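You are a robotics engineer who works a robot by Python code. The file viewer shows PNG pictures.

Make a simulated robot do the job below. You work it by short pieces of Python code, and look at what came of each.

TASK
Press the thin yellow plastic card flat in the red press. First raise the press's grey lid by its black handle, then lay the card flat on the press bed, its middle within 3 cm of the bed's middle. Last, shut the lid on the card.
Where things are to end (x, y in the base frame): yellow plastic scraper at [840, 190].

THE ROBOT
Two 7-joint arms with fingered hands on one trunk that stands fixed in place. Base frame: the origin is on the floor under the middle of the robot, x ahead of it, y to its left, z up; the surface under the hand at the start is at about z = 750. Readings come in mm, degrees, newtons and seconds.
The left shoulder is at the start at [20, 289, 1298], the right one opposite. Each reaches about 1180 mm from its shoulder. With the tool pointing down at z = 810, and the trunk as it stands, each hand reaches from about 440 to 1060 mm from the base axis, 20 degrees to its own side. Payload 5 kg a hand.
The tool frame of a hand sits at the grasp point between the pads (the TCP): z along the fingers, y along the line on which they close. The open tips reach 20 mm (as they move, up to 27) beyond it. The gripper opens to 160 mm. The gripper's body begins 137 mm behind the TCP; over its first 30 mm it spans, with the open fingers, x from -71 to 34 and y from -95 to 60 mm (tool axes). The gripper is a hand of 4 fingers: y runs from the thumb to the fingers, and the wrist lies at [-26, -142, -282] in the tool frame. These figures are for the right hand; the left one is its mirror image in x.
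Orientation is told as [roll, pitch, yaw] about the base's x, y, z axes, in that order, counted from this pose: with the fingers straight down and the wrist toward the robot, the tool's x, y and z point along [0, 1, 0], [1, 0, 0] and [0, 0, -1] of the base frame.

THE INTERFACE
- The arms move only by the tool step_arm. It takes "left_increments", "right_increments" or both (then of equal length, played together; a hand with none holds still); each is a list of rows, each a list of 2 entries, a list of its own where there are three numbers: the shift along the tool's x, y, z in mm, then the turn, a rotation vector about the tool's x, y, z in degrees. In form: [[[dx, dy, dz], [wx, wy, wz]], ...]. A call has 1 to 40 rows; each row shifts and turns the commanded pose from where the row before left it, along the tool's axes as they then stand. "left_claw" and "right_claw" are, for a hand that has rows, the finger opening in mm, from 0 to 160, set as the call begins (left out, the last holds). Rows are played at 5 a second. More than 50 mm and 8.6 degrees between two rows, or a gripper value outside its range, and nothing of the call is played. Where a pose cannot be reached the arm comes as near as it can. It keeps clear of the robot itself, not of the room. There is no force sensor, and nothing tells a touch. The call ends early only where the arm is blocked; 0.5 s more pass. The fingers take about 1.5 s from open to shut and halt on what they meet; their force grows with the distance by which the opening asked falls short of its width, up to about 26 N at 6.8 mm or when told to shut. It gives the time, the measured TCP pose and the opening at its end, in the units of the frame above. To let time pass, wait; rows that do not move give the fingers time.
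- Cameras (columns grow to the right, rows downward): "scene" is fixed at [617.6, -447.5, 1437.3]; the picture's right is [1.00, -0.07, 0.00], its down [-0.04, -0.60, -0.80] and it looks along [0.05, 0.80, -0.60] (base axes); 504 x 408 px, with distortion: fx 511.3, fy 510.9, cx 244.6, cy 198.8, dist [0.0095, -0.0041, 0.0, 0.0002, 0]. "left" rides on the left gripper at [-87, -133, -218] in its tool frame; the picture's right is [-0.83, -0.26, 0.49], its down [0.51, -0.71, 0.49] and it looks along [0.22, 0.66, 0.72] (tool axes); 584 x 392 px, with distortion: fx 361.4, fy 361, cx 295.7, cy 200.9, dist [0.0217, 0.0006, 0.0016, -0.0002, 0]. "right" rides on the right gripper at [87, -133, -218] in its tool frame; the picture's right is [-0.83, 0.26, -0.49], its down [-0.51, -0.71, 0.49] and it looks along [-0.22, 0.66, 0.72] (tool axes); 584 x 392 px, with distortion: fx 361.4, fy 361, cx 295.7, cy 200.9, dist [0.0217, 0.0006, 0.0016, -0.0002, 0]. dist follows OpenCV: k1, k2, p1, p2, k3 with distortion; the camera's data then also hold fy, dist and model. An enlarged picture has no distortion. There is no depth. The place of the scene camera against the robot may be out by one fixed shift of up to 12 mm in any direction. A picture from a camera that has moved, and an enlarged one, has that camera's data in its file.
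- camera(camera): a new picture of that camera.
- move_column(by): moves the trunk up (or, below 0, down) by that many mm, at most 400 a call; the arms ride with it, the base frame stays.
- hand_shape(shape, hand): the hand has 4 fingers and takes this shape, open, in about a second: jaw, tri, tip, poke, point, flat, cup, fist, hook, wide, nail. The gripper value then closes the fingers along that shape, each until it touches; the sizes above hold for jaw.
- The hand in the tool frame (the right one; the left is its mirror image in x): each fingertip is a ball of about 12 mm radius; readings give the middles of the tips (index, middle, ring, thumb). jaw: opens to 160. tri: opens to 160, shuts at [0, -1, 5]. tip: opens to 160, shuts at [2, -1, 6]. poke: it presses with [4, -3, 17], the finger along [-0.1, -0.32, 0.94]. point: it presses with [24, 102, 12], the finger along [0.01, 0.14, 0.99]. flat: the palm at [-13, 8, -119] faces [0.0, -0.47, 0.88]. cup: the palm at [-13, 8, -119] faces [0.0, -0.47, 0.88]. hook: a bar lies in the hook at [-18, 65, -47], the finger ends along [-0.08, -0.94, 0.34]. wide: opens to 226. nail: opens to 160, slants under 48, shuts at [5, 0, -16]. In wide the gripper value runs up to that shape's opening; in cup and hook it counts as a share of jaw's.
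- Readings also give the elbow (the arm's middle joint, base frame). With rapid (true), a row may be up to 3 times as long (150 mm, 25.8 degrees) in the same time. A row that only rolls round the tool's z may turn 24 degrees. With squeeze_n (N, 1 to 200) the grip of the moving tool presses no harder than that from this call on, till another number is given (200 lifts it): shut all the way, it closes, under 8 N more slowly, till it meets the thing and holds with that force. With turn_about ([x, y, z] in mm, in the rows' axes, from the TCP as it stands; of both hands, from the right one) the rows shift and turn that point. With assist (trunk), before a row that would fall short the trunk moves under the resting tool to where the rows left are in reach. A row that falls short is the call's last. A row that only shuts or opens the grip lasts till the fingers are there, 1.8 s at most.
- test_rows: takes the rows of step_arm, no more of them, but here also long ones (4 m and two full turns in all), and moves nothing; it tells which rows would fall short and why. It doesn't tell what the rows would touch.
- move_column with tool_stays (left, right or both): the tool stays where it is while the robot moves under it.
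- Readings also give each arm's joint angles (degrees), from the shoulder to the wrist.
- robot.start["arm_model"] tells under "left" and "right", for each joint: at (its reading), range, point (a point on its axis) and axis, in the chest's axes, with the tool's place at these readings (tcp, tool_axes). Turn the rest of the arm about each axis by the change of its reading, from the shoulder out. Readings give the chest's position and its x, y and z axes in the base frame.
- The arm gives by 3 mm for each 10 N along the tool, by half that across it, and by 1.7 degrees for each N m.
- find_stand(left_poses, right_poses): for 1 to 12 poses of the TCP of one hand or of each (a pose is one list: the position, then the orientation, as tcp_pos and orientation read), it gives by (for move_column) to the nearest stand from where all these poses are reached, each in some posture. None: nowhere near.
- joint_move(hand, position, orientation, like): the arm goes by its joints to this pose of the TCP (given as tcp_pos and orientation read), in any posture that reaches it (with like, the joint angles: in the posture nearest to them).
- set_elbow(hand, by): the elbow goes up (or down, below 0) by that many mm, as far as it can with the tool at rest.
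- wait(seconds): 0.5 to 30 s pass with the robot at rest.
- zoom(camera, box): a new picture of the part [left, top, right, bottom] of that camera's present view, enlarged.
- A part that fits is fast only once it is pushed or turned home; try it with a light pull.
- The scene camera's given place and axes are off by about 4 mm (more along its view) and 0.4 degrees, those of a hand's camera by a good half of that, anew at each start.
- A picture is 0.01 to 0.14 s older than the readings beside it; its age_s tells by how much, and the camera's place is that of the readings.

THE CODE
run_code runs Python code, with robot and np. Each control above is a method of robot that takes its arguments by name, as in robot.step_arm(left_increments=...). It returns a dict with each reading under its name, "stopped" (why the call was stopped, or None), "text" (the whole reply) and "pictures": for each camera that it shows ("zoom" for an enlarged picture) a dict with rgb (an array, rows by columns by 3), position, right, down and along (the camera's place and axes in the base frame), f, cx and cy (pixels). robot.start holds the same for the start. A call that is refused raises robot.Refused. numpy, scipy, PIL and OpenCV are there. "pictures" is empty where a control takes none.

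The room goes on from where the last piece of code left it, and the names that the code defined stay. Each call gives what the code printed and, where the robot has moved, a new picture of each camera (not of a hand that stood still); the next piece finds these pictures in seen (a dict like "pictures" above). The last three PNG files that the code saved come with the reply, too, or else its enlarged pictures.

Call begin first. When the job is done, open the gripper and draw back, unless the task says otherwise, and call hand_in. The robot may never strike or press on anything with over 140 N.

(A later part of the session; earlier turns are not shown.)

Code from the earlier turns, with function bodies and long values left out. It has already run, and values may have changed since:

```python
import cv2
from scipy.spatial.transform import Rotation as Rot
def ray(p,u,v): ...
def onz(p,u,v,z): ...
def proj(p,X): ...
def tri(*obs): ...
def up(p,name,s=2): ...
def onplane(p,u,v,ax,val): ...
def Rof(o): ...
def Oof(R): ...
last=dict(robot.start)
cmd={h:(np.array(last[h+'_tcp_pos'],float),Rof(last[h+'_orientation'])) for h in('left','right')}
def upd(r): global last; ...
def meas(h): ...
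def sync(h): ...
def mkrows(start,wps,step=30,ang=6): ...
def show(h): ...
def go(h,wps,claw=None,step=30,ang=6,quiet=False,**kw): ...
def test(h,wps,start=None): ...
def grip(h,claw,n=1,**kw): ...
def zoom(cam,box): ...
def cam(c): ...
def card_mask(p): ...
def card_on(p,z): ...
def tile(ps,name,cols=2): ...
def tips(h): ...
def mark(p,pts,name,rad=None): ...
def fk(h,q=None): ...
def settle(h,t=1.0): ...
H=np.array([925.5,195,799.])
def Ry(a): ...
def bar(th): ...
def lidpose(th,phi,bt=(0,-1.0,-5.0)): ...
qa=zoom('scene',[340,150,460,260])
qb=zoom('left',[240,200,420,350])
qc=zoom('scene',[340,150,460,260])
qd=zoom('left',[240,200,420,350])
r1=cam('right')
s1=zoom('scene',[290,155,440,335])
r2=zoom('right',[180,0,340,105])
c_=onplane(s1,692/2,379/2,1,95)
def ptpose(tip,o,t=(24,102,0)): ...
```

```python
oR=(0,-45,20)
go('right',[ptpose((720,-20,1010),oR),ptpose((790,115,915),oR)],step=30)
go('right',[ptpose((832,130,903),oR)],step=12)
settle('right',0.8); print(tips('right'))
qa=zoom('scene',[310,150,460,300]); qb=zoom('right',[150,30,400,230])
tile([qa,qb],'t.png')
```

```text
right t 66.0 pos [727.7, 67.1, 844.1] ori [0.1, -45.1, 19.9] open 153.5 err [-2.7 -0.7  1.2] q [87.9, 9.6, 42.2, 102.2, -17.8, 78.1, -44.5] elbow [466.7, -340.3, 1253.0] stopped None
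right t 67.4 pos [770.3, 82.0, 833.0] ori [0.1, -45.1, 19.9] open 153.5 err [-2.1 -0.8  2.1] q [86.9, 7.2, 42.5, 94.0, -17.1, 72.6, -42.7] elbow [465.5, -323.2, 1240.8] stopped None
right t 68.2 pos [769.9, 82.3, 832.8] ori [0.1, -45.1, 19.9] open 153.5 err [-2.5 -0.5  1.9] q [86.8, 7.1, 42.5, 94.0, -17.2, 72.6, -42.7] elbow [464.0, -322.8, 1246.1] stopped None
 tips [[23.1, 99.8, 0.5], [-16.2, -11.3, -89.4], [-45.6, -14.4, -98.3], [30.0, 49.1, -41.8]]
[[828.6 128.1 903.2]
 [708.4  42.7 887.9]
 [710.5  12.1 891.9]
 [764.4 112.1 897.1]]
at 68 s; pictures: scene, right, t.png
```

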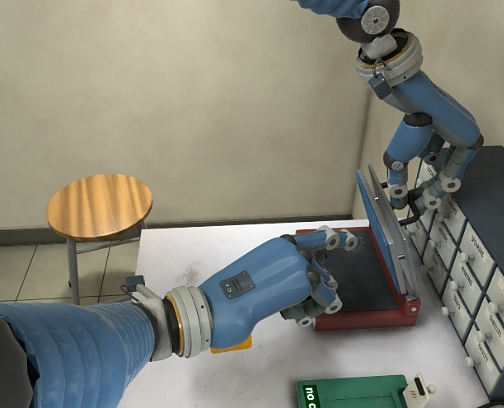

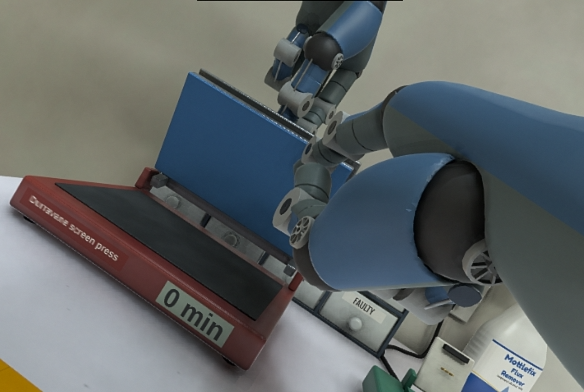

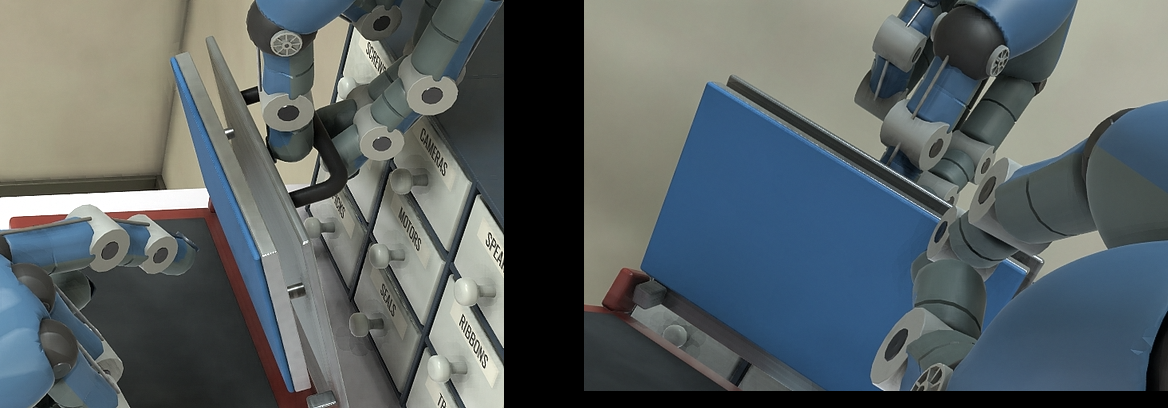

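```python
go('right',[ptpose((858,130,903),oR)],step=5)
settle('right',0.8); print(tips('right'))
qa=zoom('scene',[340,150,460,270])
grip('left',12,n=3); settle('left',1.0); show('right'); print(tips('right'))
qb=zoom('scene',[340,150,460,270]); qc=zoom('left',[240,200,420,350])
tile([qa,qb,qc],'t.png',3)
```

```text
right t 69.8 pos [796.7, 82.5, 832.1] ori [0.1, -45.1, 19.9] open 153.5 err [-1.7 -0.3  1.2] q [86.9, 6.6, 42.4, 90.0, -17.2, 69.1, -41.4] elbow [462.9, -316.1, 1243.0] stopped None
right t 70.6 pos [796.9, 82.9, 832.1] ori [0.0, -45.2, 20.2] open 153.5 err [-1.5  0.1  1.2] q [86.8, 6.6, 42.3, 90.0, -17.3, 69.2, -41.4] elbow [462.9, -316.1, 1243.0] stopped None
 tips [[23.1, 99.8, 0.5], [-16.2, -11.3, -89.4], [-45.6, -14.4, -98.3], [30.0, 49.1, -41.8]]
[[855.3 129.  902.6]
 [735.5  43.  887.1]
 [737.7  12.5 891.1]
 [791.2 112.8 896.4]]
left t 73.1 pos [930.3, 192.7, 933.9] ori [0.1, 6.6, -0.2] open 10.5 err [-1.2 -2.3  1.7] q [112.3, -8.9, -6.4, 55.0, 10.8, -26.9, -0.2] elbow [442.9, 223.5, 1427.9] stopped None
 tips [[-14.0, 12.0, 5.0], [14.9, 11.5, 5.1], [45.8, -6.9, -103.8], [0.0, -24.9, 5.6]]
left t 74.1 pos [930.3, 192.7, 933.9] ori [0.1, 6.6, -0.2] open 11.8 err [-1.2 -2.3  1.7] q [112.3, -8.9, -6.4, 55.1, 10.8, -26.8, -0.2] elbow [442.9, 223.5, 1427.9] stopped None
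 tips [[-14.0, 12.0, 5.0], [14.9, 11.5, 5.1], [45.8, -6.9, -103.8], [0.0, -24.9, 5.6]]
right t 74.1 pos [794.2, 82.7, 830.8] ori [-0.2, -45.3, 20.4] open 153.8 err [-4.2 -0.1 -0.1] q [86.7, 6.6, 42.1, 90.1, -17.7, 69.3, -41.3] elbow [463.7, -318.4, 1241.6] stopped None
[[851.8 129.7 901.9]
 [732.7  42.9 885.7]
 [734.9  12.4 889.8]
 [788.3 112.7 895. ]]
at 74 s; pictures: scene, right, left, t.png
```

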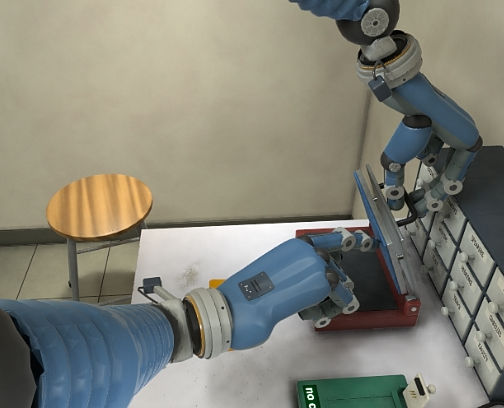

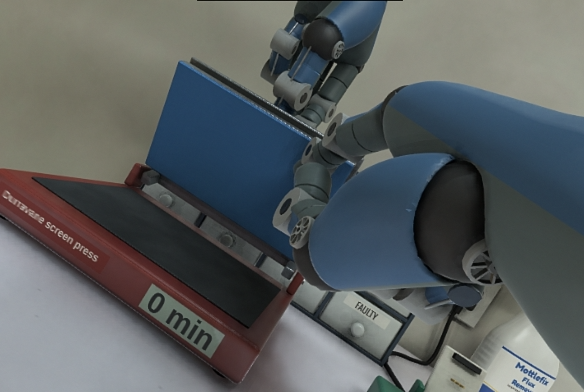

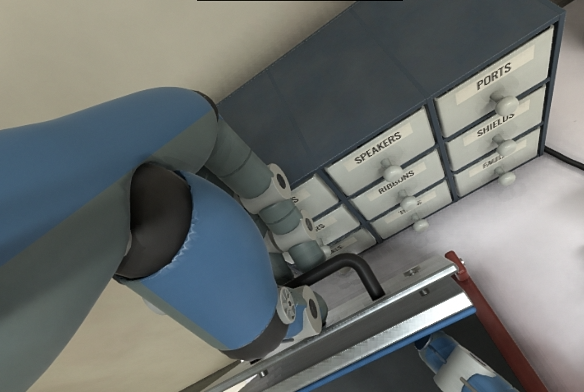

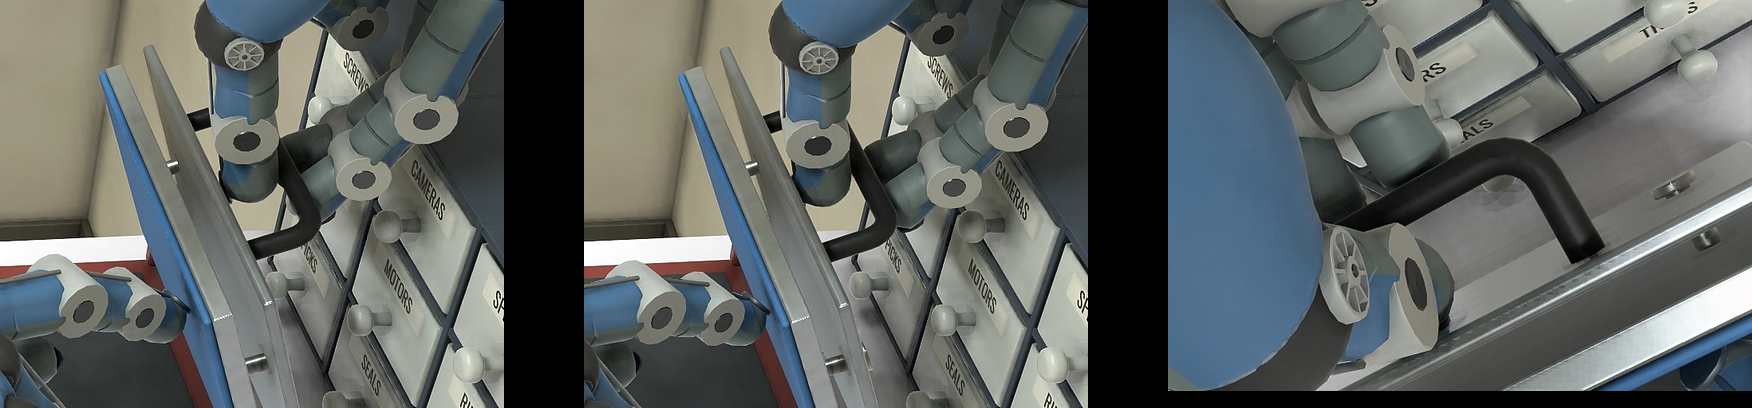

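```python
P,R=cmd['left']; yt=R[:,1]; rad_=Ry(68)@np.array([-1,0,0.]); nrm=Ry(68)@np.array([0,0,1.])
go('left',[(P+5*yt+2*rad_,R)],step=3)
grip('left',21)
go('left',[(P+10*yt+5*rad_,R)],step=3)
grip('left',30)
qa=zoom('scene',[340,150,460,270])
go('left',[(P+10*yt+15*rad_+1*nrm,R),(P+10*yt+60*rad_+5*nrm,R)],step=6)
settle('left',0.6); show('right')
qb=zoom('scene',[340,150,460,270])
tile([qa,qb],'t.png',2)
```

```text
left t 75.0 pos [933.6, 192.4, 933.9] ori [0.2, 6.6, -0.1] open 12.9 err [-2.1 -2.6  0.5] q [111.8, -8.9, -6.6, 53.9, 10.8, -27.6, 0.0] elbow [442.6, 222.6, 1426.7] stopped None
left t 76.0 pos [933.5, 191.0, 934.4] ori [0.1, 6.6, -0.1] open 24.3 err [-2.2 -4.   1. ] q [111.8, -8.9, -6.6, 53.8, 10.8, -27.6, 0.1] elbow [442.6, 222.6, 1426.7] stopped None
 tips [[-15.1, 22.7, 5.9], [15.0, 23.1, 5.4], [44.7, -10.7, -86.6], [0.4, -28.4, 4.8]]
left t 77.1 pos [936.9, 193.2, 936.5] ori [0.1, 6.6, -0.1] open 25.2 err [-2.6 -1.8  0.9] q [111.4, -8.8, -6.7, 52.8, 10.7, -28.2, 0.1] elbow [442.8, 223.2, 1422.7] stopped None
left t 78.1 pos [935.7, 193.6, 937.1] ori [0.3, 6.3, 0.1] open 35.6 err [-3.8 -1.4  1.5] q [111.6, -8.9, -6.8, 53.2, 10.7, -27.8, 0.3] elbow [445.7, 224.5, 1424.4] stopped None
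 tips [[-15.3, 27.7, 6.1], [14.8, 24.8, 4.7], [44.7, -10.7, -86.6], [-0.7, -33.0, 4.6]]
left t 80.8 pos [918.3, 191.3, 983.0] ori [0.2, 7.0, -0.1] open 30.6 err [-5.3 -3.7 -5.5] q [118.0, -9.1, -5.7, 59.2, 10.7, -28.7, -0.4] elbow [425.4, 220.6, 1470.6] stopped None
left t 81.4 pos [917.8, 191.3, 982.8] ori [0.2, 7.1, -0.1] open 30.6 err [-5.8 -3.7 -5.7] q [118.0, -9.1, -5.7, 59.2, 10.7, -28.8, -0.4] elbow [425.4, 220.6, 1470.6] stopped None
 tips [[-15.3, 27.7, 6.1], [15.5, 28.3, 6.3], [44.7, -10.7, -86.6], [0.1, -29.1, 4.7]]
right t 81.4 pos [794.6, 83.2, 830.6] ori [-0.2, -45.4, 20.4] open 153.6 err [-3.8  0.4 -0.3] q [86.8, 6.6, 42.2, 90.2, -17.6, 69.5, -41.3] elbow [462.3, -318.8, 1244.4] stopped None
at 81 s; pictures: scene, left, t.png
```

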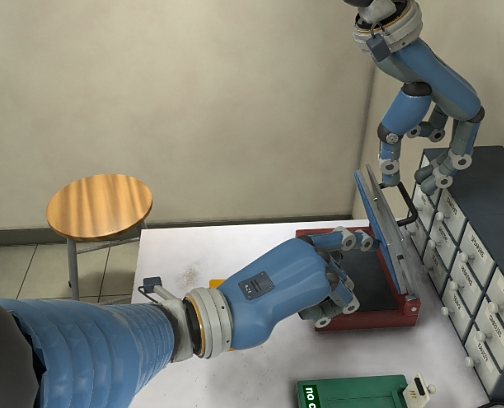

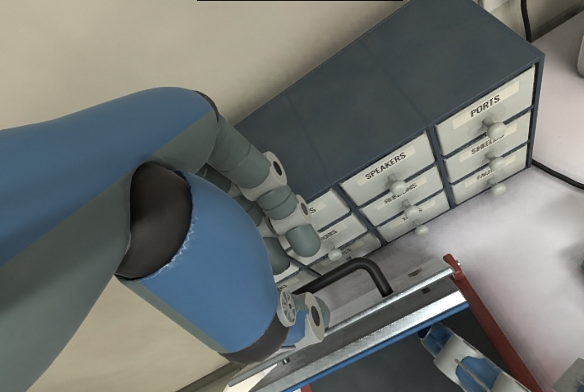

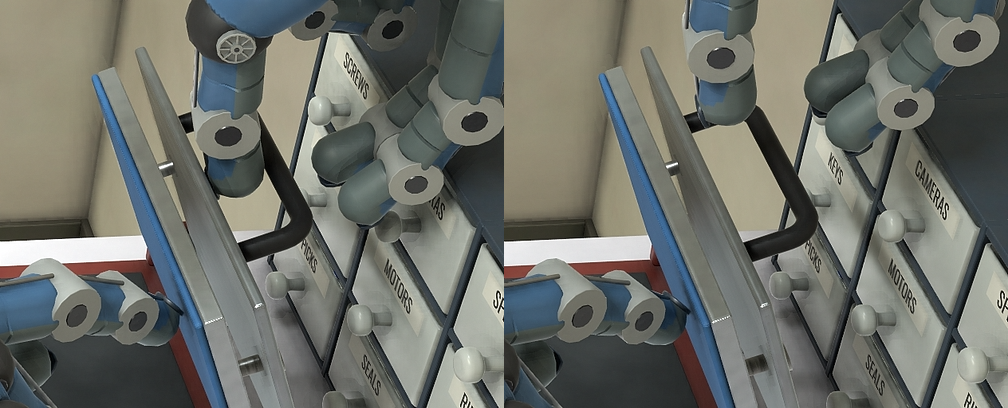

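```python
sync('left')
go('left',[((850,200,1075),(0,-5,0))],step=25)
upd(robot.hand_shape(shape='point',hand='left')); settle('left',0.6)
TL=(-23.5,101,0)
go('left',[ptpose((893,195,985),(0,-12,0),TL)],step=20)
settle('left',0.8); print(tips('left'))
s1=zoom('scene',[320,90,470,260]); l1=zoom('left',[150,100,420,340])
tile([s1,l1],'t.png')
```

```text
STOPPED time: 82.2
left_tcp_pos: [909.7, 192.6, 983.1]
left_orientation: [0.1, 6.8, -0.3]
left_opening: 30.5
left_shape: tri
left_fingertips: [[-15.3, 27.7, 6.1], [14.5, 26.8, 6.4], [44.7, -10.7, -86.6], [0.1, -29.1, 4.7]]
left_joint angles: [119.4, -9.0, -5.1, 62.2, 10.8, -26.9, -0.8]
left_elbow: [422.4, 224.5, 1481.4]
right_tcp_pos: [791.0, 82.4, 831.2]
right_orientation: [-0.3, -45.4, 20.7]
right_opening: 153.6
right_shape: point
right_fingertips: [[24.2, 98.2, 1.8], [-16.2, -11.3, -89.4], [-45.6, -14.4, -98.3], [30.0, 49.1, -41.8]]
right_joint angles: [86.7, 6.7, 42.0, 90.6, -18.0, 69.7, -41.3]
right_elbow: [462.3, -318.8, 1244.4]
left joints allow a turn about the tool's z of: [50.0, -60.0]
trunk travel left (down, up): [-295.0, 395.0]
chest position: [11.4, 1.9, 1292.4]
chest axes: [[1.0, 0.0002, -0.0095], [-0.0002, 1.0, -0.0004], [0.0095, 0.0004, 1.0]]
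stopped in row 3 (left hand): the arm was blocked; the commanded pose is now the measured one
left t 84.4 pos [910.0, 191.7, 982.7] ori [0.0, 6.8, -0.2] open 0.3 err [ 0.3 -0.9 -0.4] q [119.1, -9.0, -5.2, 61.7, 10.8, -27.1, -0.8] elbow [423.4, 221.8, 1480.8] stopped None
 tips [[-24.1, 100.2, -1.1], [16.5, -11.1, -89.7], [44.7, -15.5, -98.3], [-29.2, 47.8, -42.0]]
left t 86.2 pos [796.5, 215.4, 962.6] ori [0.0, -12.7, 0.1] open 0.3 err [ 2.3 -3.1 -1.4] q [132.3, -4.0, 2.9, 106.2, 8.5, 24.2, -4.2] elbow [373.8, 255.0, 1571.0] stopped None
left t 87.0 pos [796.2, 215.7, 962.8] ori [0.0, -12.0, 0.1] open 0.3 err [ 2.  -2.8 -1.2] q [132.4, -4.0, 2.8, 106.0, 8.5, 23.4, -4.2] elbow [373.8, 255.0, 1571.0] stopped None
 tips [[-24.1, 100.2, -1.1], [16.5, -11.1, -89.7], [44.7, -15.5, -98.3], [-29.2, 47.8, -42.0]]
[[ 894.   191.8  984.7]
 [ 766.7  232.1 1048.2]
 [ 760.5  260.3 1055.7]
 [ 834.3  186.6 1013.8]]
at 87 s; pictures: scene, right, left, t.png
```

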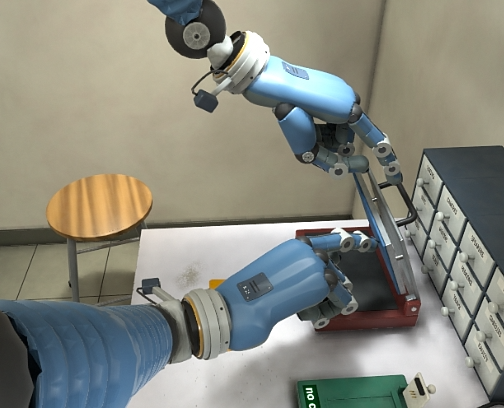

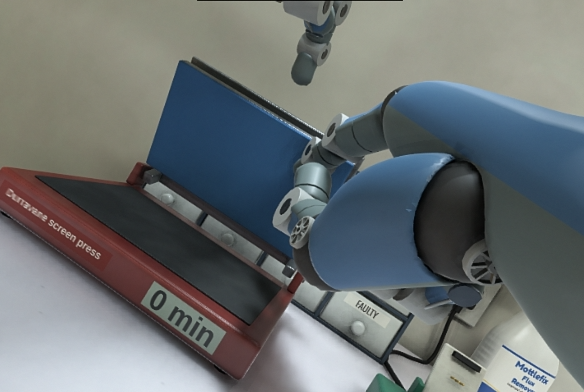

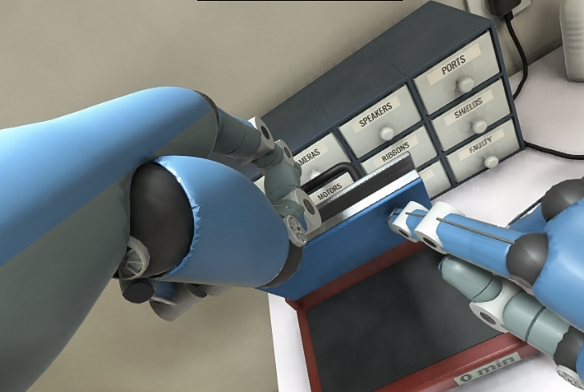

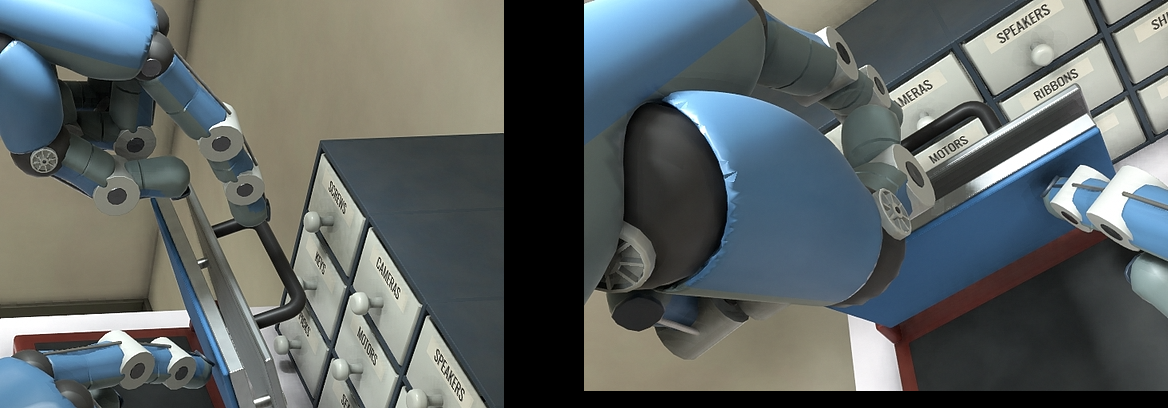

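```python
_go=go
def go(h,wps,**kw):
    r=_go(h,wps,**kw)
    if r['stopped']: raise RuntimeError('stopped: '+str(r['stopped']))
    return r
w=[((680,300,1010),(0,-20,0)),((660,330,1060),(0,-80,0))]
test('left',w)
```

```text
every row is in reach
left fingertips at the last pose, as now bent (base frame): [[678.0, 305.0, 1158.0], [570.0, 346.0, 1064.0], [561.0, 374.0, 1061.0], [627.0, 300.0, 1114.0]]
at 87 s; pictures: scene
```

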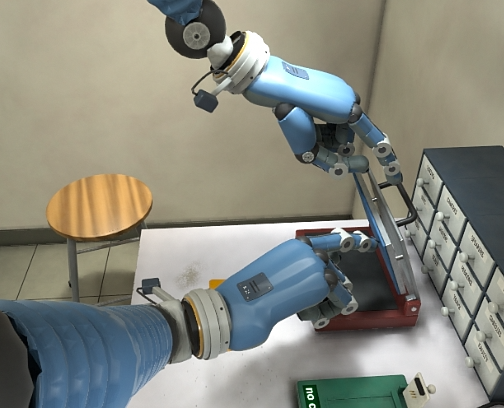

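```python
go('left',w,step=25)
settle('left',0.6)
lu=cam('left'); up(lu,'a.png')
```

```text
left t 91.9 pos [662.4, 327.3, 1057.6] ori [1.1, -80.0, -1.1] open 0.3 err [ 2.4 -2.7 -2.4] q [99.7, 43.1, 20.8, 124.3, -53.0, 115.8, -42.1] elbow [354.8, 582.9, 1312.2] stopped None
left t 92.5 pos [662.3, 327.2, 1057.6] ori [0.9, -80.2, -1.1] open 0.3 err [ 2.3 -2.8 -2.4] q [99.7, 43.1, 20.8, 124.3, -53.0, 115.8, -42.1] elbow [354.8, 582.9, 1312.2] stopped None
 tips [[-24.1, 100.2, -1.1], [16.5, -11.1, -89.7], [44.7, -15.5, -98.3], [-29.2, 47.8, -42.0]]
at 93 s; pictures: scene, left, a.png
```

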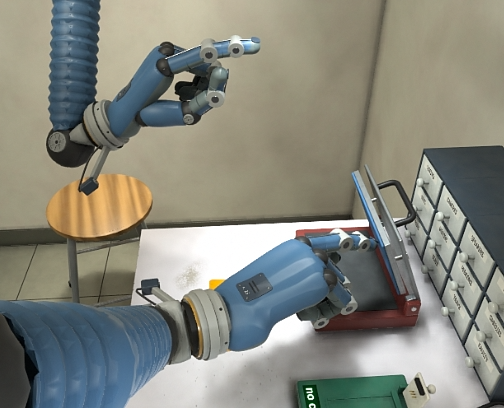

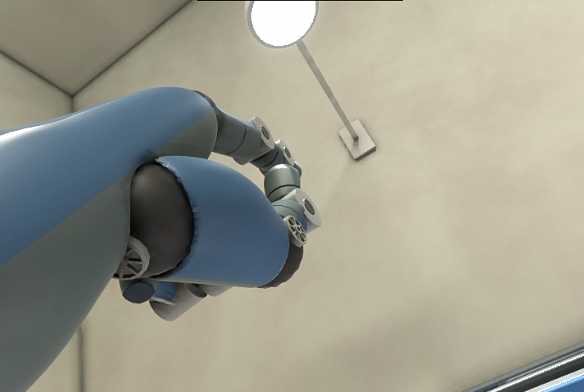

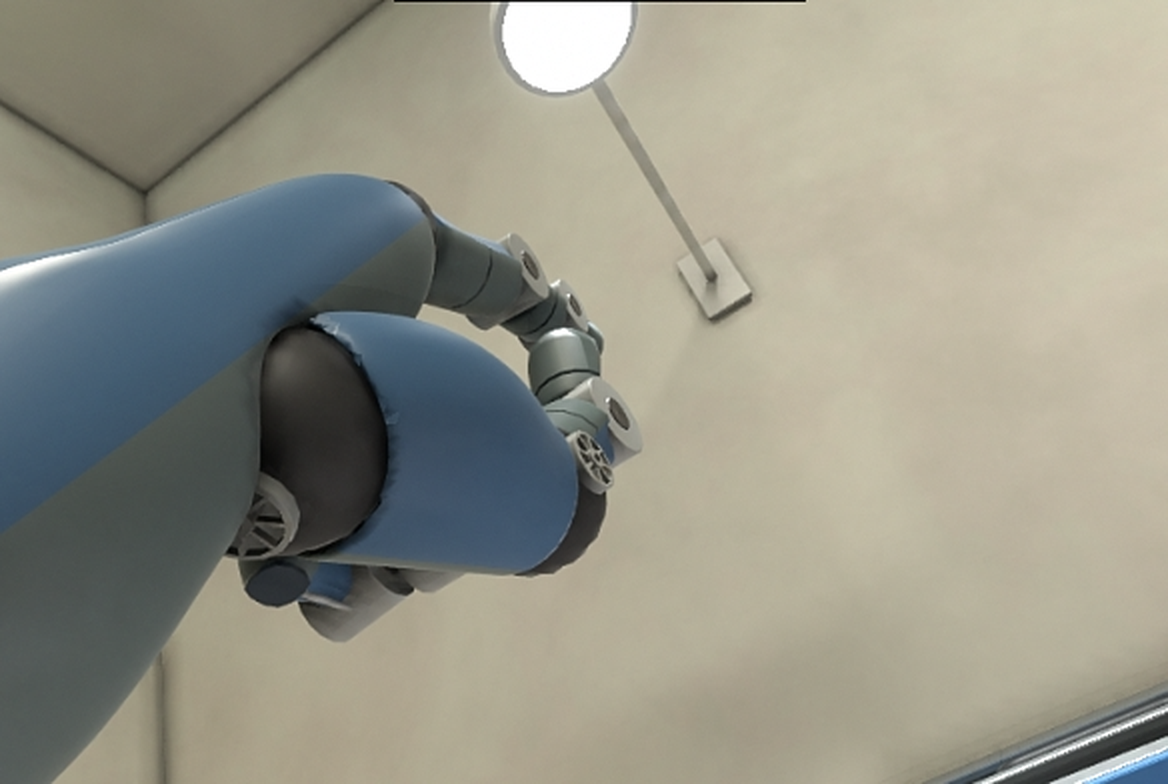

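```python
print('mount',onplane(lu,356,139,0,1160))
la=zoom('left',[220,0,400,170])
go('left',[((660,380,1060),(0,-84,-8))],step=20); settle('left',0.6)
lu2=cam('left'); lb=zoom('left',[200,0,400,170])
tile([la,lb],'t.png')
```

```text
mount [1160.   231.4 1490.6]
left t 94.5 pos [661.7, 378.6, 1059.7] ori [1.4, -84.0, -9.3] open 0.3 err [ 1.7 -1.4 -0.3] q [98.1, 56.9, 22.8, 117.2, -70.1, 102.8, -34.3] elbow [276.8, 658.2, 1295.6] stopped None
left t 95.1 pos [661.7, 378.6, 1060.0] ori [1.3, -84.2, -9.2] open 0.3 err [ 1.7 -1.4  0. ] q [98.1, 56.9, 22.8, 117.2, -70.1, 102.8, -34.3] elbow [276.8, 658.2, 1295.6] stopped None
 tips [[-24.1, 100.2, -1.1], [16.5, -11.1, -89.7], [44.7, -15.5, -98.3], [-29.2, 47.8, -42.0]]
at 95 s; pictures: scene, right, left, t.png
```

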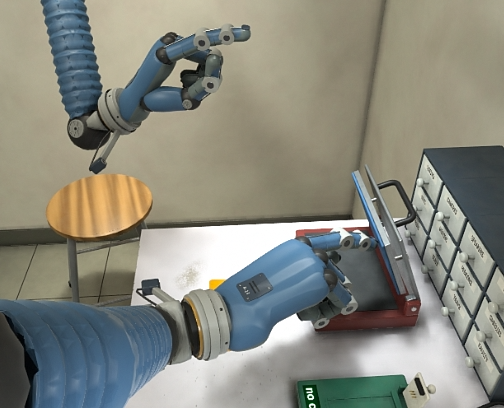

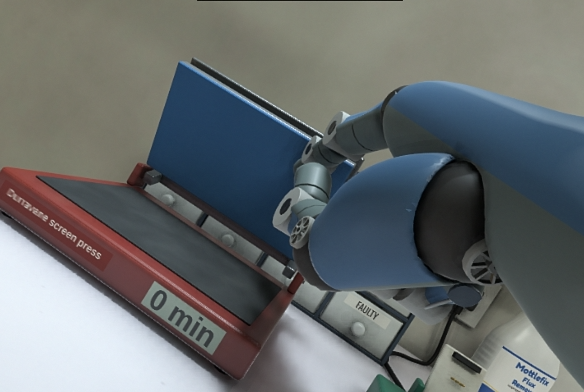

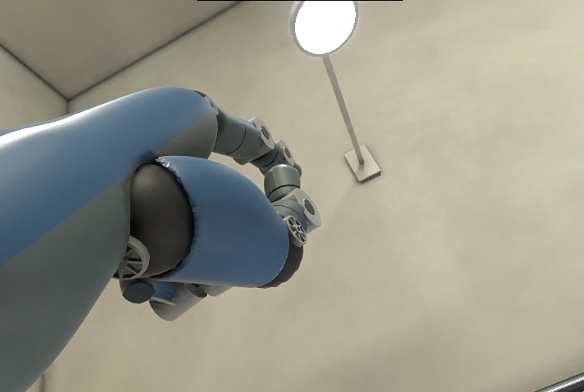

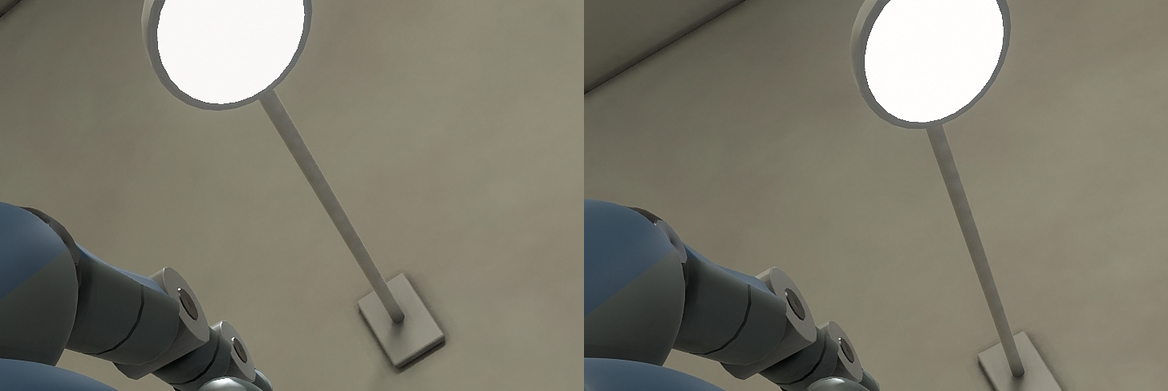

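```python
from scipy.optimize import least_squares
def lampc(p):
    m=(p['rgb'].min(2)>235).astype(np.uint8)
    cs,_=cv2.findContours(m,cv2.RETR_EXTERNAL,cv2.CHAIN_APPROX_NONE); c=max(cs,key=cv2.contourArea)[:,0,:]
    return c[c[:,1]>3][::8]
obs=[(la,lampc(la)),(lb,lampc(lb))]
def res(x):
    n=np.array([x[4],x[5],1.]);n/=np.linalg.norm(n); out=[]
    for p,c in obs:
        for u,v in c:
            o,d=ray(p,float(u),float(v)); X=o+d*((x[:3]-o)@n)/(d@n); out.append(np.linalg.norm(X-x[:3])-x[3])
    return np.array(out)/x[3]*45
f_=least_squares(res,[700,230,1400,45,0,0]); print(f_.x,f_.x[4:]*100,np.std(f_.fun))
print(tri((la,399,319),(lb,1019-584,373)))
def armpts(h,q,chest,caxes):
    m=robot.start['arm_model'][h]; pts=[np.array(p,float) for p in m['point']]+[np.array(m['tcp'],float)]
    for i in range(6,-1,-1):
        a=np.array(m['axis'][i]);a=a/np.linalg.norm(a); c=np.array(m['point'][i])
        D=Rot.from_rotvec(a*np.radians(q[i]-m['at'][i])).as_matrix()
        for j in range(i+1,8): pts[j]=c+D@(pts[j]-c)
    C=np.array(caxes).T
    return np.array([np.array(chest)+C@p for p in pts])
A=armpts('left',[118.0,-9.1,-5.7,59.2,10.7,-28.8,-0.4],[11.4,1.9,1292.4],np.eye(3)); print(A)
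```

```text
[ 724.9  229.7 1418.6   44.6    0.     0.1] [3.5 5. ] 0.9334017869668466
(array([1146.2,  231.1, 1483.1]), array([1.9, 1.9]))
[[  22.7  206.5 1294. ]
 [  22.7  287.3 1294.2]
 [ 139.3  265.9 1357.1]
 [ 428.1  219.5 1473.8]
 [ 559.3  213.5 1436.3]
 [ 801.5  214.9 1294.6]
 [ 829.7  215.2 1247.3]
 [ 912.8  190.5  998.8]]
at 95 s; pictures: none, as the robot has not moved
```

```python
LAMP=np.array([725,230,1425.])
def lampclear(h):
    A=armpts(h,last[h+'_joint angles'],last['chest position'],last['chest axes'])
    seg=[A[3],A[4],A[5],A[6]]; best=1e9
    for a,b in zip(seg[:-1],seg[1:]):
        for t in np.linspace(0,1,20):
            X=a+(b-a)*t-LAMP; d=np.hypot(max(0,np.hypot(X[0],X[1])-55),max(0,abs(X[2])-12)); best=min(best,d)
    return best-50
_show=show
def show(h): _show(h); print('  lamp clearance %.0f'%lampclear(h))
def lidpt(th,x,z,y=195): return H+Ry(th)@(np.array([x,y,z],float)-H)
def pegpose(th,phi,x=804.5,z=830.5): return ptpose(lidpt(th,x,z),(0,-phi,0),(-24,100.5,-1))
go('left',[((680,300,1010),(0,-30,0))],step=25)
go('left',[pegpose(67,12,x=745)],step=20)
settle('left',0.8); print(tips('left'))
s1=zoom('scene',[335,130,455,260]); up(s1,'a.png')
```

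```text
left t 97.7 pos [679.9, 301.4, 1009.2] ori [-0.1, -29.9, -0.1] open 0.3 err [-0.1  1.4 -0.8] q [128.4, 47.6, 25.2, 133.7, 3.2, 62.7, -54.0] elbow [282.0, 610.3, 1461.5] stopped None
  lamp clearance 285
left t 100.0 pos [787.5, 219.8, 955.8] ori [0.0, -11.7, 0.1] open 0.3 err [1.6 0.8 0.2] q [124.3, 24.4, 28.9, 106.9, 37.7, 37.9, -62.2] elbow [378.4, 459.4, 1501.8] stopped None
  lamp clearance 140
left t 100.8 pos [787.6, 219.8, 955.9] ori [0.1, -12.1, 0.1] open 0.3 err [1.7 0.8 0.3] q [124.1, 24.6, 29.1, 107.1, 37.1, 38.3, -61.9] elbow [380.4, 460.8, 1499.7] stopped None
  lamp clearance 142
 tips [[-24.1, 100.2, -1.1], [16.5, -11.1, -89.7], [44.7, -15.5, -98.3], [-29.2, 47.8, -42.0]]
[[ 885.4  195.9  977.9]
 [ 757.9  236.1 1041.3]
 [ 751.7  264.3 1048.8]
 [ 825.6  190.6 1006.9]]
at 101 s; pictures: scene, left, a.png
```

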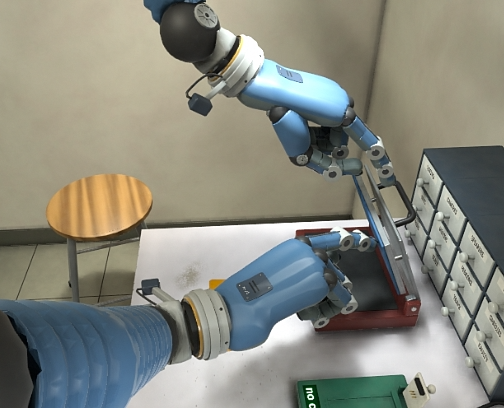

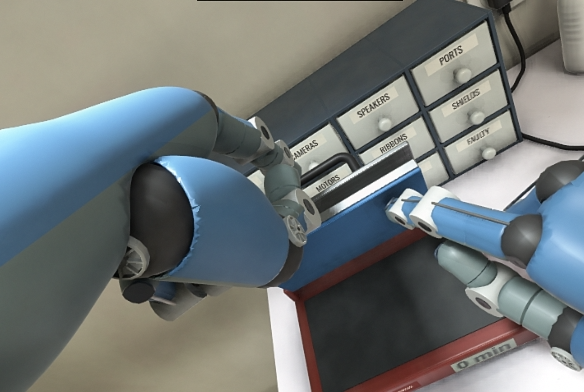

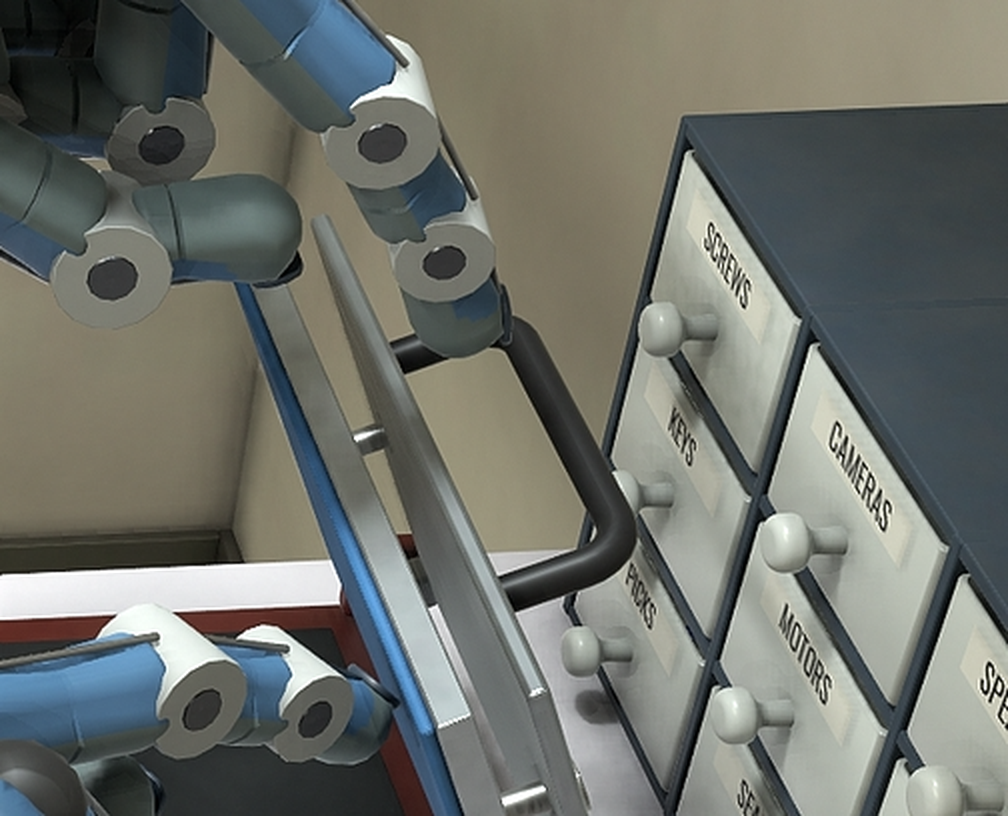

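```python
def ang_of(X,x0=780,z0=816.5): return np.degrees(np.arctan2(X[2]-799,925.5-X[0])-np.arctan2(z0-799,925.5-x0))
for uv,y in (((549,689),95),((327,214),295)):
    X=onplane(s1,uv[0]/2,uv[1]/2,1,y); print(X,ang_of(X))
X=onplane(s1,565/2,420/2,1,195); print('bar',X,ang_of(X,797.5,851.5))
T=tips('left')
mark(s1,[T[0],lidpt(66,797.5,851.5),lidpt(66,804.5,830.5),lidpt(66,780,816.5),lidpt(66,780,816.5,95),lidpt(66,780,816.5,295)],'a.png',[12,5,12,0,0,0])
```

```text
[883.7  95.  938.7] 66.4698789067454
[883.1 295.  939.5] 66.33125909482074
bar [919.2 195.  940.1] 65.15326349609695
at 101 s; pictures: a.png
```

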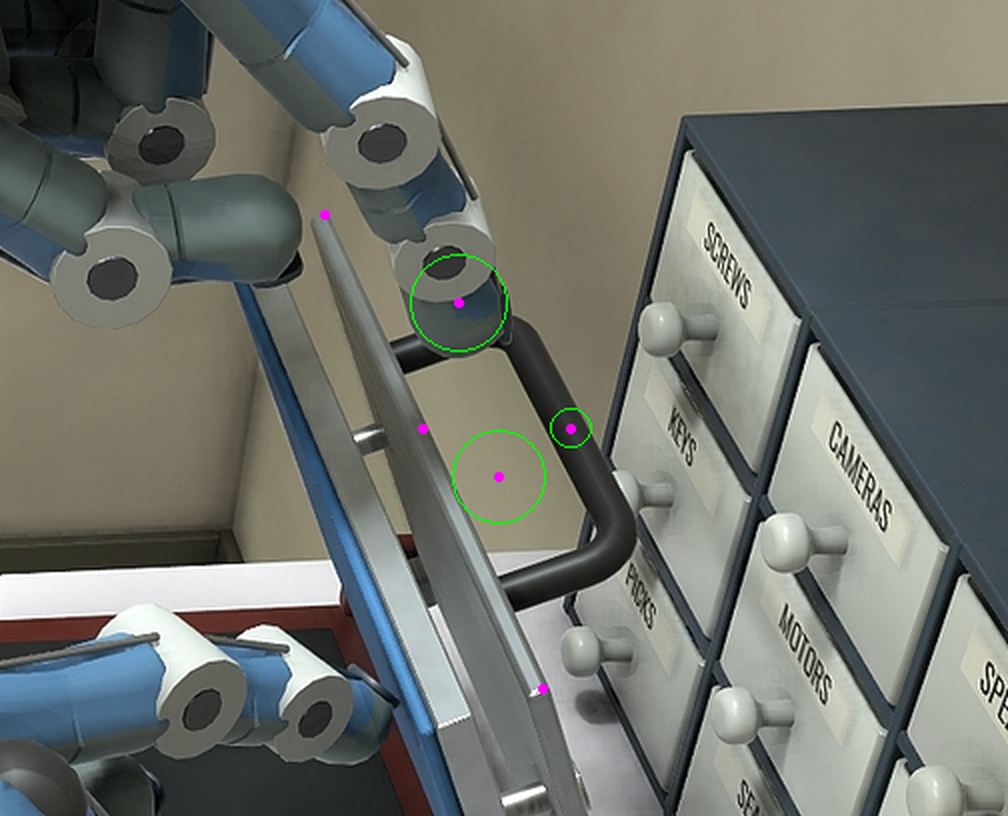

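```python
go('left',[pegpose(65.7,12,x=775)],step=10)
go('left',[pegpose(65.7,12,x=805)],step=4); settle('left',0.6); print(tips('left'))
qa=zoom('scene',[345,130,465,260])
go('left',[pegpose(t,12-(t-66)*0.6,x=805) for t in (68,70,72,74)],step=5); settle('left',0.6); show('right')
qb=zoom('scene',[345,130,465,260])
tile([qa,qb],'t.png')
```

```text
left t 101.9 pos [795.7, 218.1, 926.7] ori [0.1, -12.1, 0.1] open 0.3 err [ 1.5 -0.9 -0.6] q [119.9, 24.6, 30.3, 104.7, 34.5, 39.0, -61.1] elbow [392.8, 458.1, 1472.0] stopped None
  lamp clearance 151
left t 103.9 pos [808.1, 218.9, 900.8] ori [0.1, -12.1, 0.1] open 0.3 err [ 1.6 -0.1  0.9] q [116.3, 23.9, 30.6, 101.4, 32.3, 38.5, -59.9] elbow [405.8, 454.0, 1451.5] stopped None
  lamp clearance 158
left t 104.5 pos [807.8, 218.8, 900.8] ori [0.1, -12.1, 0.1] open 0.3 err [ 1.3 -0.2  0.9] q [116.2, 23.9, 30.6, 101.5, 32.2, 38.6, -59.8] elbow [405.8, 454.0, 1451.5] stopped None
  lamp clearance 159
 tips [[-24.1, 100.2, -1.1], [16.5, -11.1, -89.7], [44.7, -15.5, -98.3], [-29.2, 47.8, -42.0]]
[[905.6 194.9 922.8]
 [778.1 235.1 986.2]
 [771.9 263.3 993.7]
 [845.8 189.6 951.8]]
left t 106.1 pos [824.1, 217.9, 908.9] ori [-0.3, -7.4, -0.1] open 153.7 err [ 1.1 -1.1 -1. ] q [118.7, 19.5, 27.0, 95.8, 45.3, 29.7, -67.4] elbow [409.6, 425.8, 1475.4] stopped None
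  lamp clearance 124
left t 106.7 pos [822.1, 217.6, 906.7] ori [-0.1, -7.1, -0.1] open 0.0 err [-0.9 -1.4 -3.2] q [118.8, 19.3, 26.8, 95.7, 45.8, 29.5, -67.6] elbow [407.9, 422.1, 1472.2] stopped None
  lamp clearance 123
 tips [[-23.4, 101.0, 0.3], [16.5, -11.1, -89.7], [44.7, -15.5, -98.3], [-29.2, 47.8, -42.0]]
right t 106.7 pos [794.2, 83.1, 831.1] ori [0.0, -45.3, 20.2] open 153.7 err [-4.2  0.3  0.2] q [86.7, 6.6, 42.1, 90.0, -17.8, 69.4, -41.0] elbow [464.3, -320.0, 1242.6] stopped None
  lamp clearance 477
at 107 s; pictures: scene, left, t.png
```

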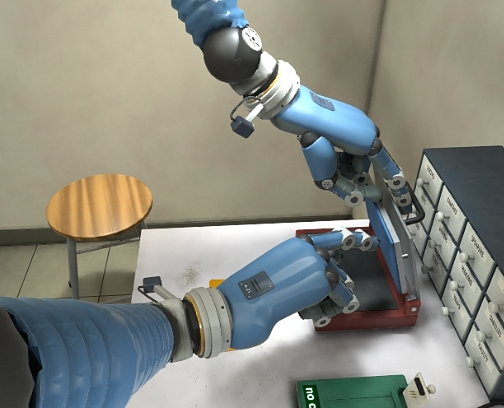

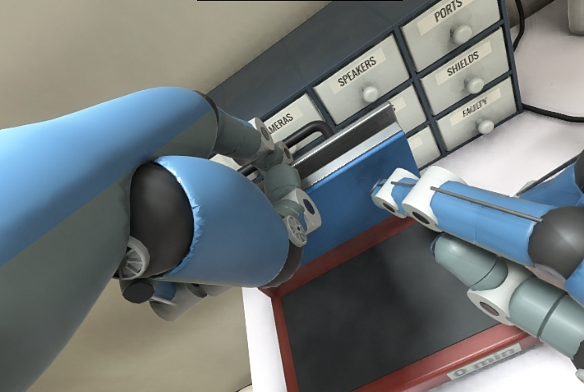

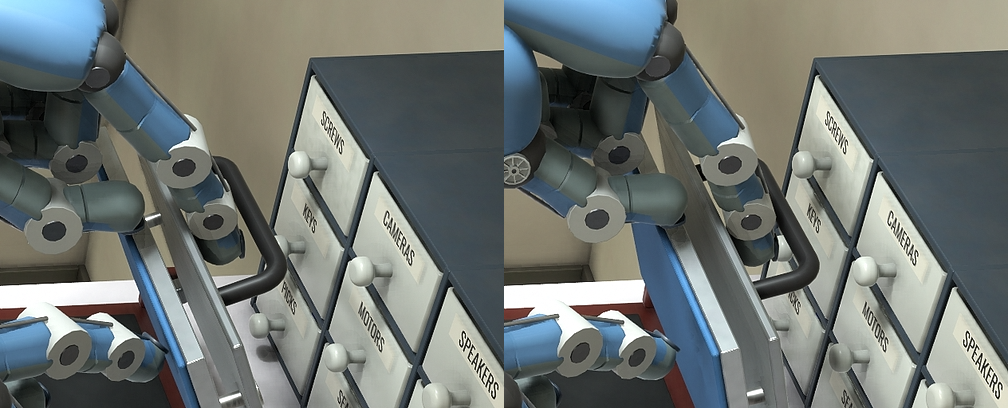

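```python
def phi_of(t): return 12-(t-66)*0.6
ps=[]
for ts in ((76,78,80),(82,84,86)):
    go('left',[pegpose(t,phi_of(t),x=805) for t in ts],step=5,quiet=True); settle('left',0.6)
    T=tips('left')[0]; print(T,ang_of(T,805,830.5))
    ps.append(zoom('scene',[355,140,465,260]))
tile(ps,'t.png'); up(ps[-1],'a.png')
```

```text
left t 108.6 pos [836.1, 218.6, 914.2] ori [0.1, -3.2, -0.3] open 0.0 err [ 0.7 -0.4 -1.6] q [121.0, 12.9, 20.6, 90.2, 61.8, 20.8, -76.7] elbow [413.3, 373.9, 1495.2] stopped None
  lamp clearance 91
 tips [[-24.1, 100.1, -0.4], [16.5, -11.1, -89.7], [44.7, -15.5, -98.3], [-29.2, 47.8, -42.0]]
[935.9 194.  920.1] 80.25506331307975
left t 110.7 pos [849.8, 218.6, 920.0] ori [-0.1, 0.2, 0.0] open 0.0 err [ 1.8 -0.4 -0.4] q [122.0, 7.0, 14.2, 84.5, 90.0, 13.5, -98.2] elbow [413.5, 335.5, 1498.2] stopped None
  lamp clearance 65
 tips [[-24.1, 100.1, -0.4], [16.5, -11.1, -89.7], [44.7, -15.5, -98.3], [-29.2, 47.8, -42.0]]
[949.9 194.5 920.1] 86.74299059736872
at 111 s; pictures: scene, left, t.png, a.png
```

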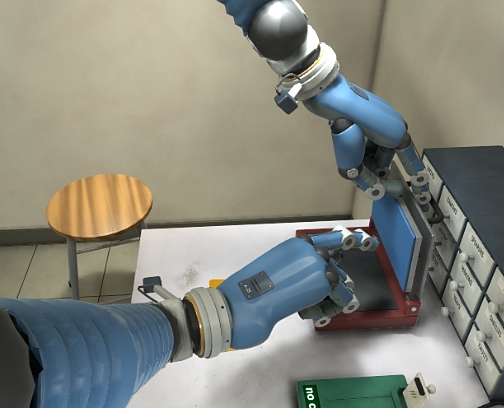

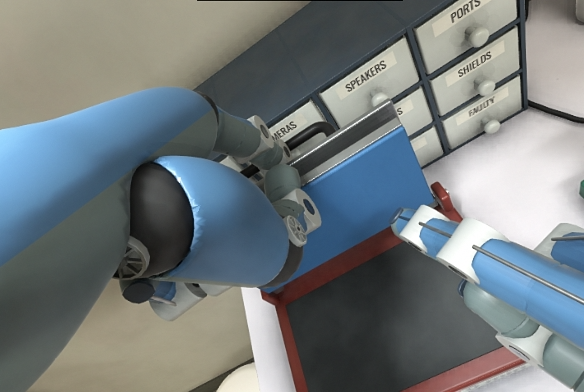

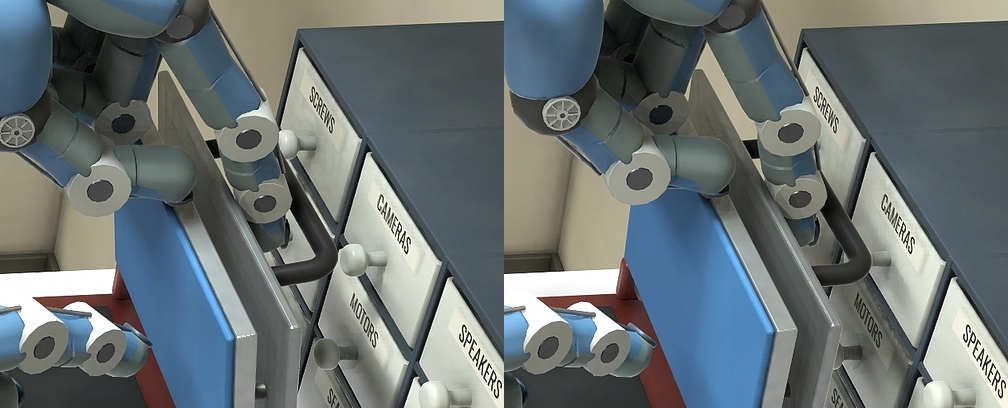

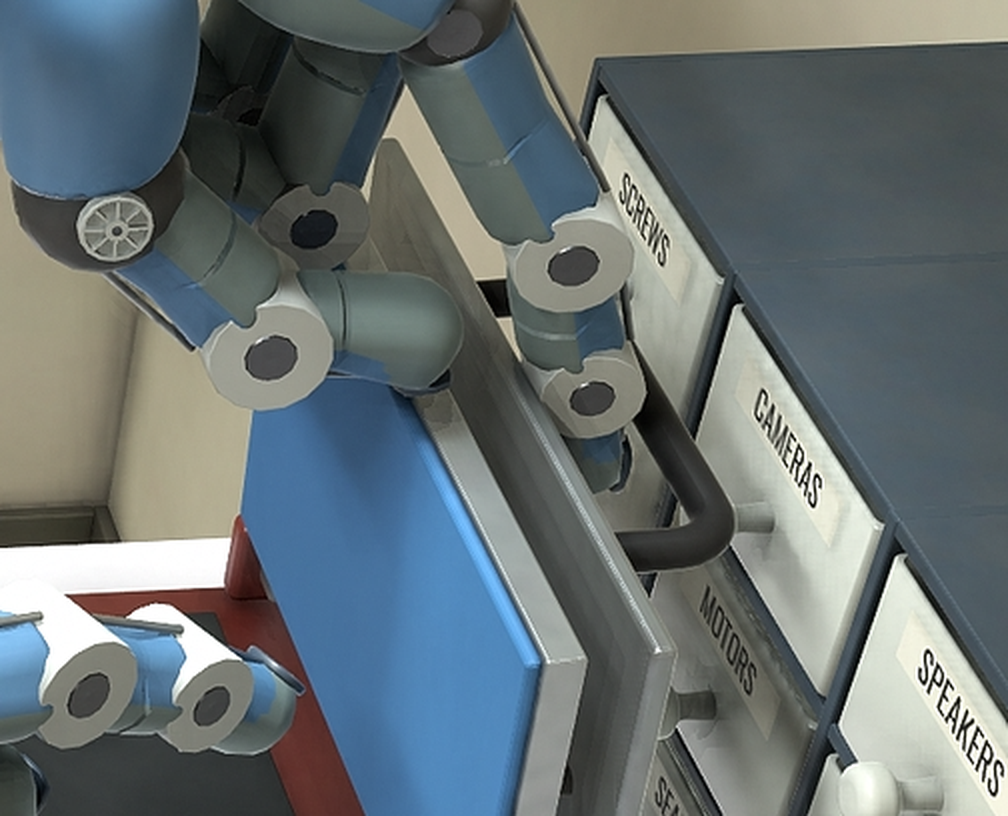

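```python
def lidang(p,u,v,y=95,s=2):
    X=onplane(p,u/s,v/s,1,y); return X,ang_of(X)
print(lidang(ps[-1],674,653),lidang(ps[-1],397,139,295))
r=upd(robot.set_elbow(hand='left',by=-70)); show('left')
go('left',[pegpose(t,phi_of(t),x=804) for t in (88,90)],step=5,quiet=True); settle('left',0.8)
T=tips('left')[0]; print(T,ang_of(T,805,830.5))
s1=zoom('scene',[355,140,465,260]); up(s1,'a.png')
```

```text
(array([931.5,  95. , 943.2]), np.float64(85.54290327221635)) (array([931.4, 295. , 945.2]), np.float64(85.45262526338672))
left t 112.2 pos [849.3, 219.8, 920.3] ori [0.2, -0.2, 0.1] open 0.0 err [ 1.3  0.8 -0.1] q [113.4, 23.5, 38.7, 84.8, 73.8, 33.7, -103.6] elbow [414.4, 449.3, 1434.8] stopped None
  lamp clearance 101
left t 114.0 pos [859.0, 220.1, 922.9] ori [0.1, 2.5, 0.0] open 0.0 err [ 2.5  1.1 -0.8] q [112.4, 22.8, 40.0, 80.3, 83.1, 34.6, -113.2] elbow [419.1, 440.4, 1429.8] stopped None
  lamp clearance 90
 tips [[-24.3, 101.2, -1.1], [16.5, -11.1, -89.7], [44.7, -15.5, -98.3], [-29.2, 47.8, -42.0]]
[960.1 195.8 919.5] 91.38736133968207
at 114 s; pictures: scene, left, a.png
```

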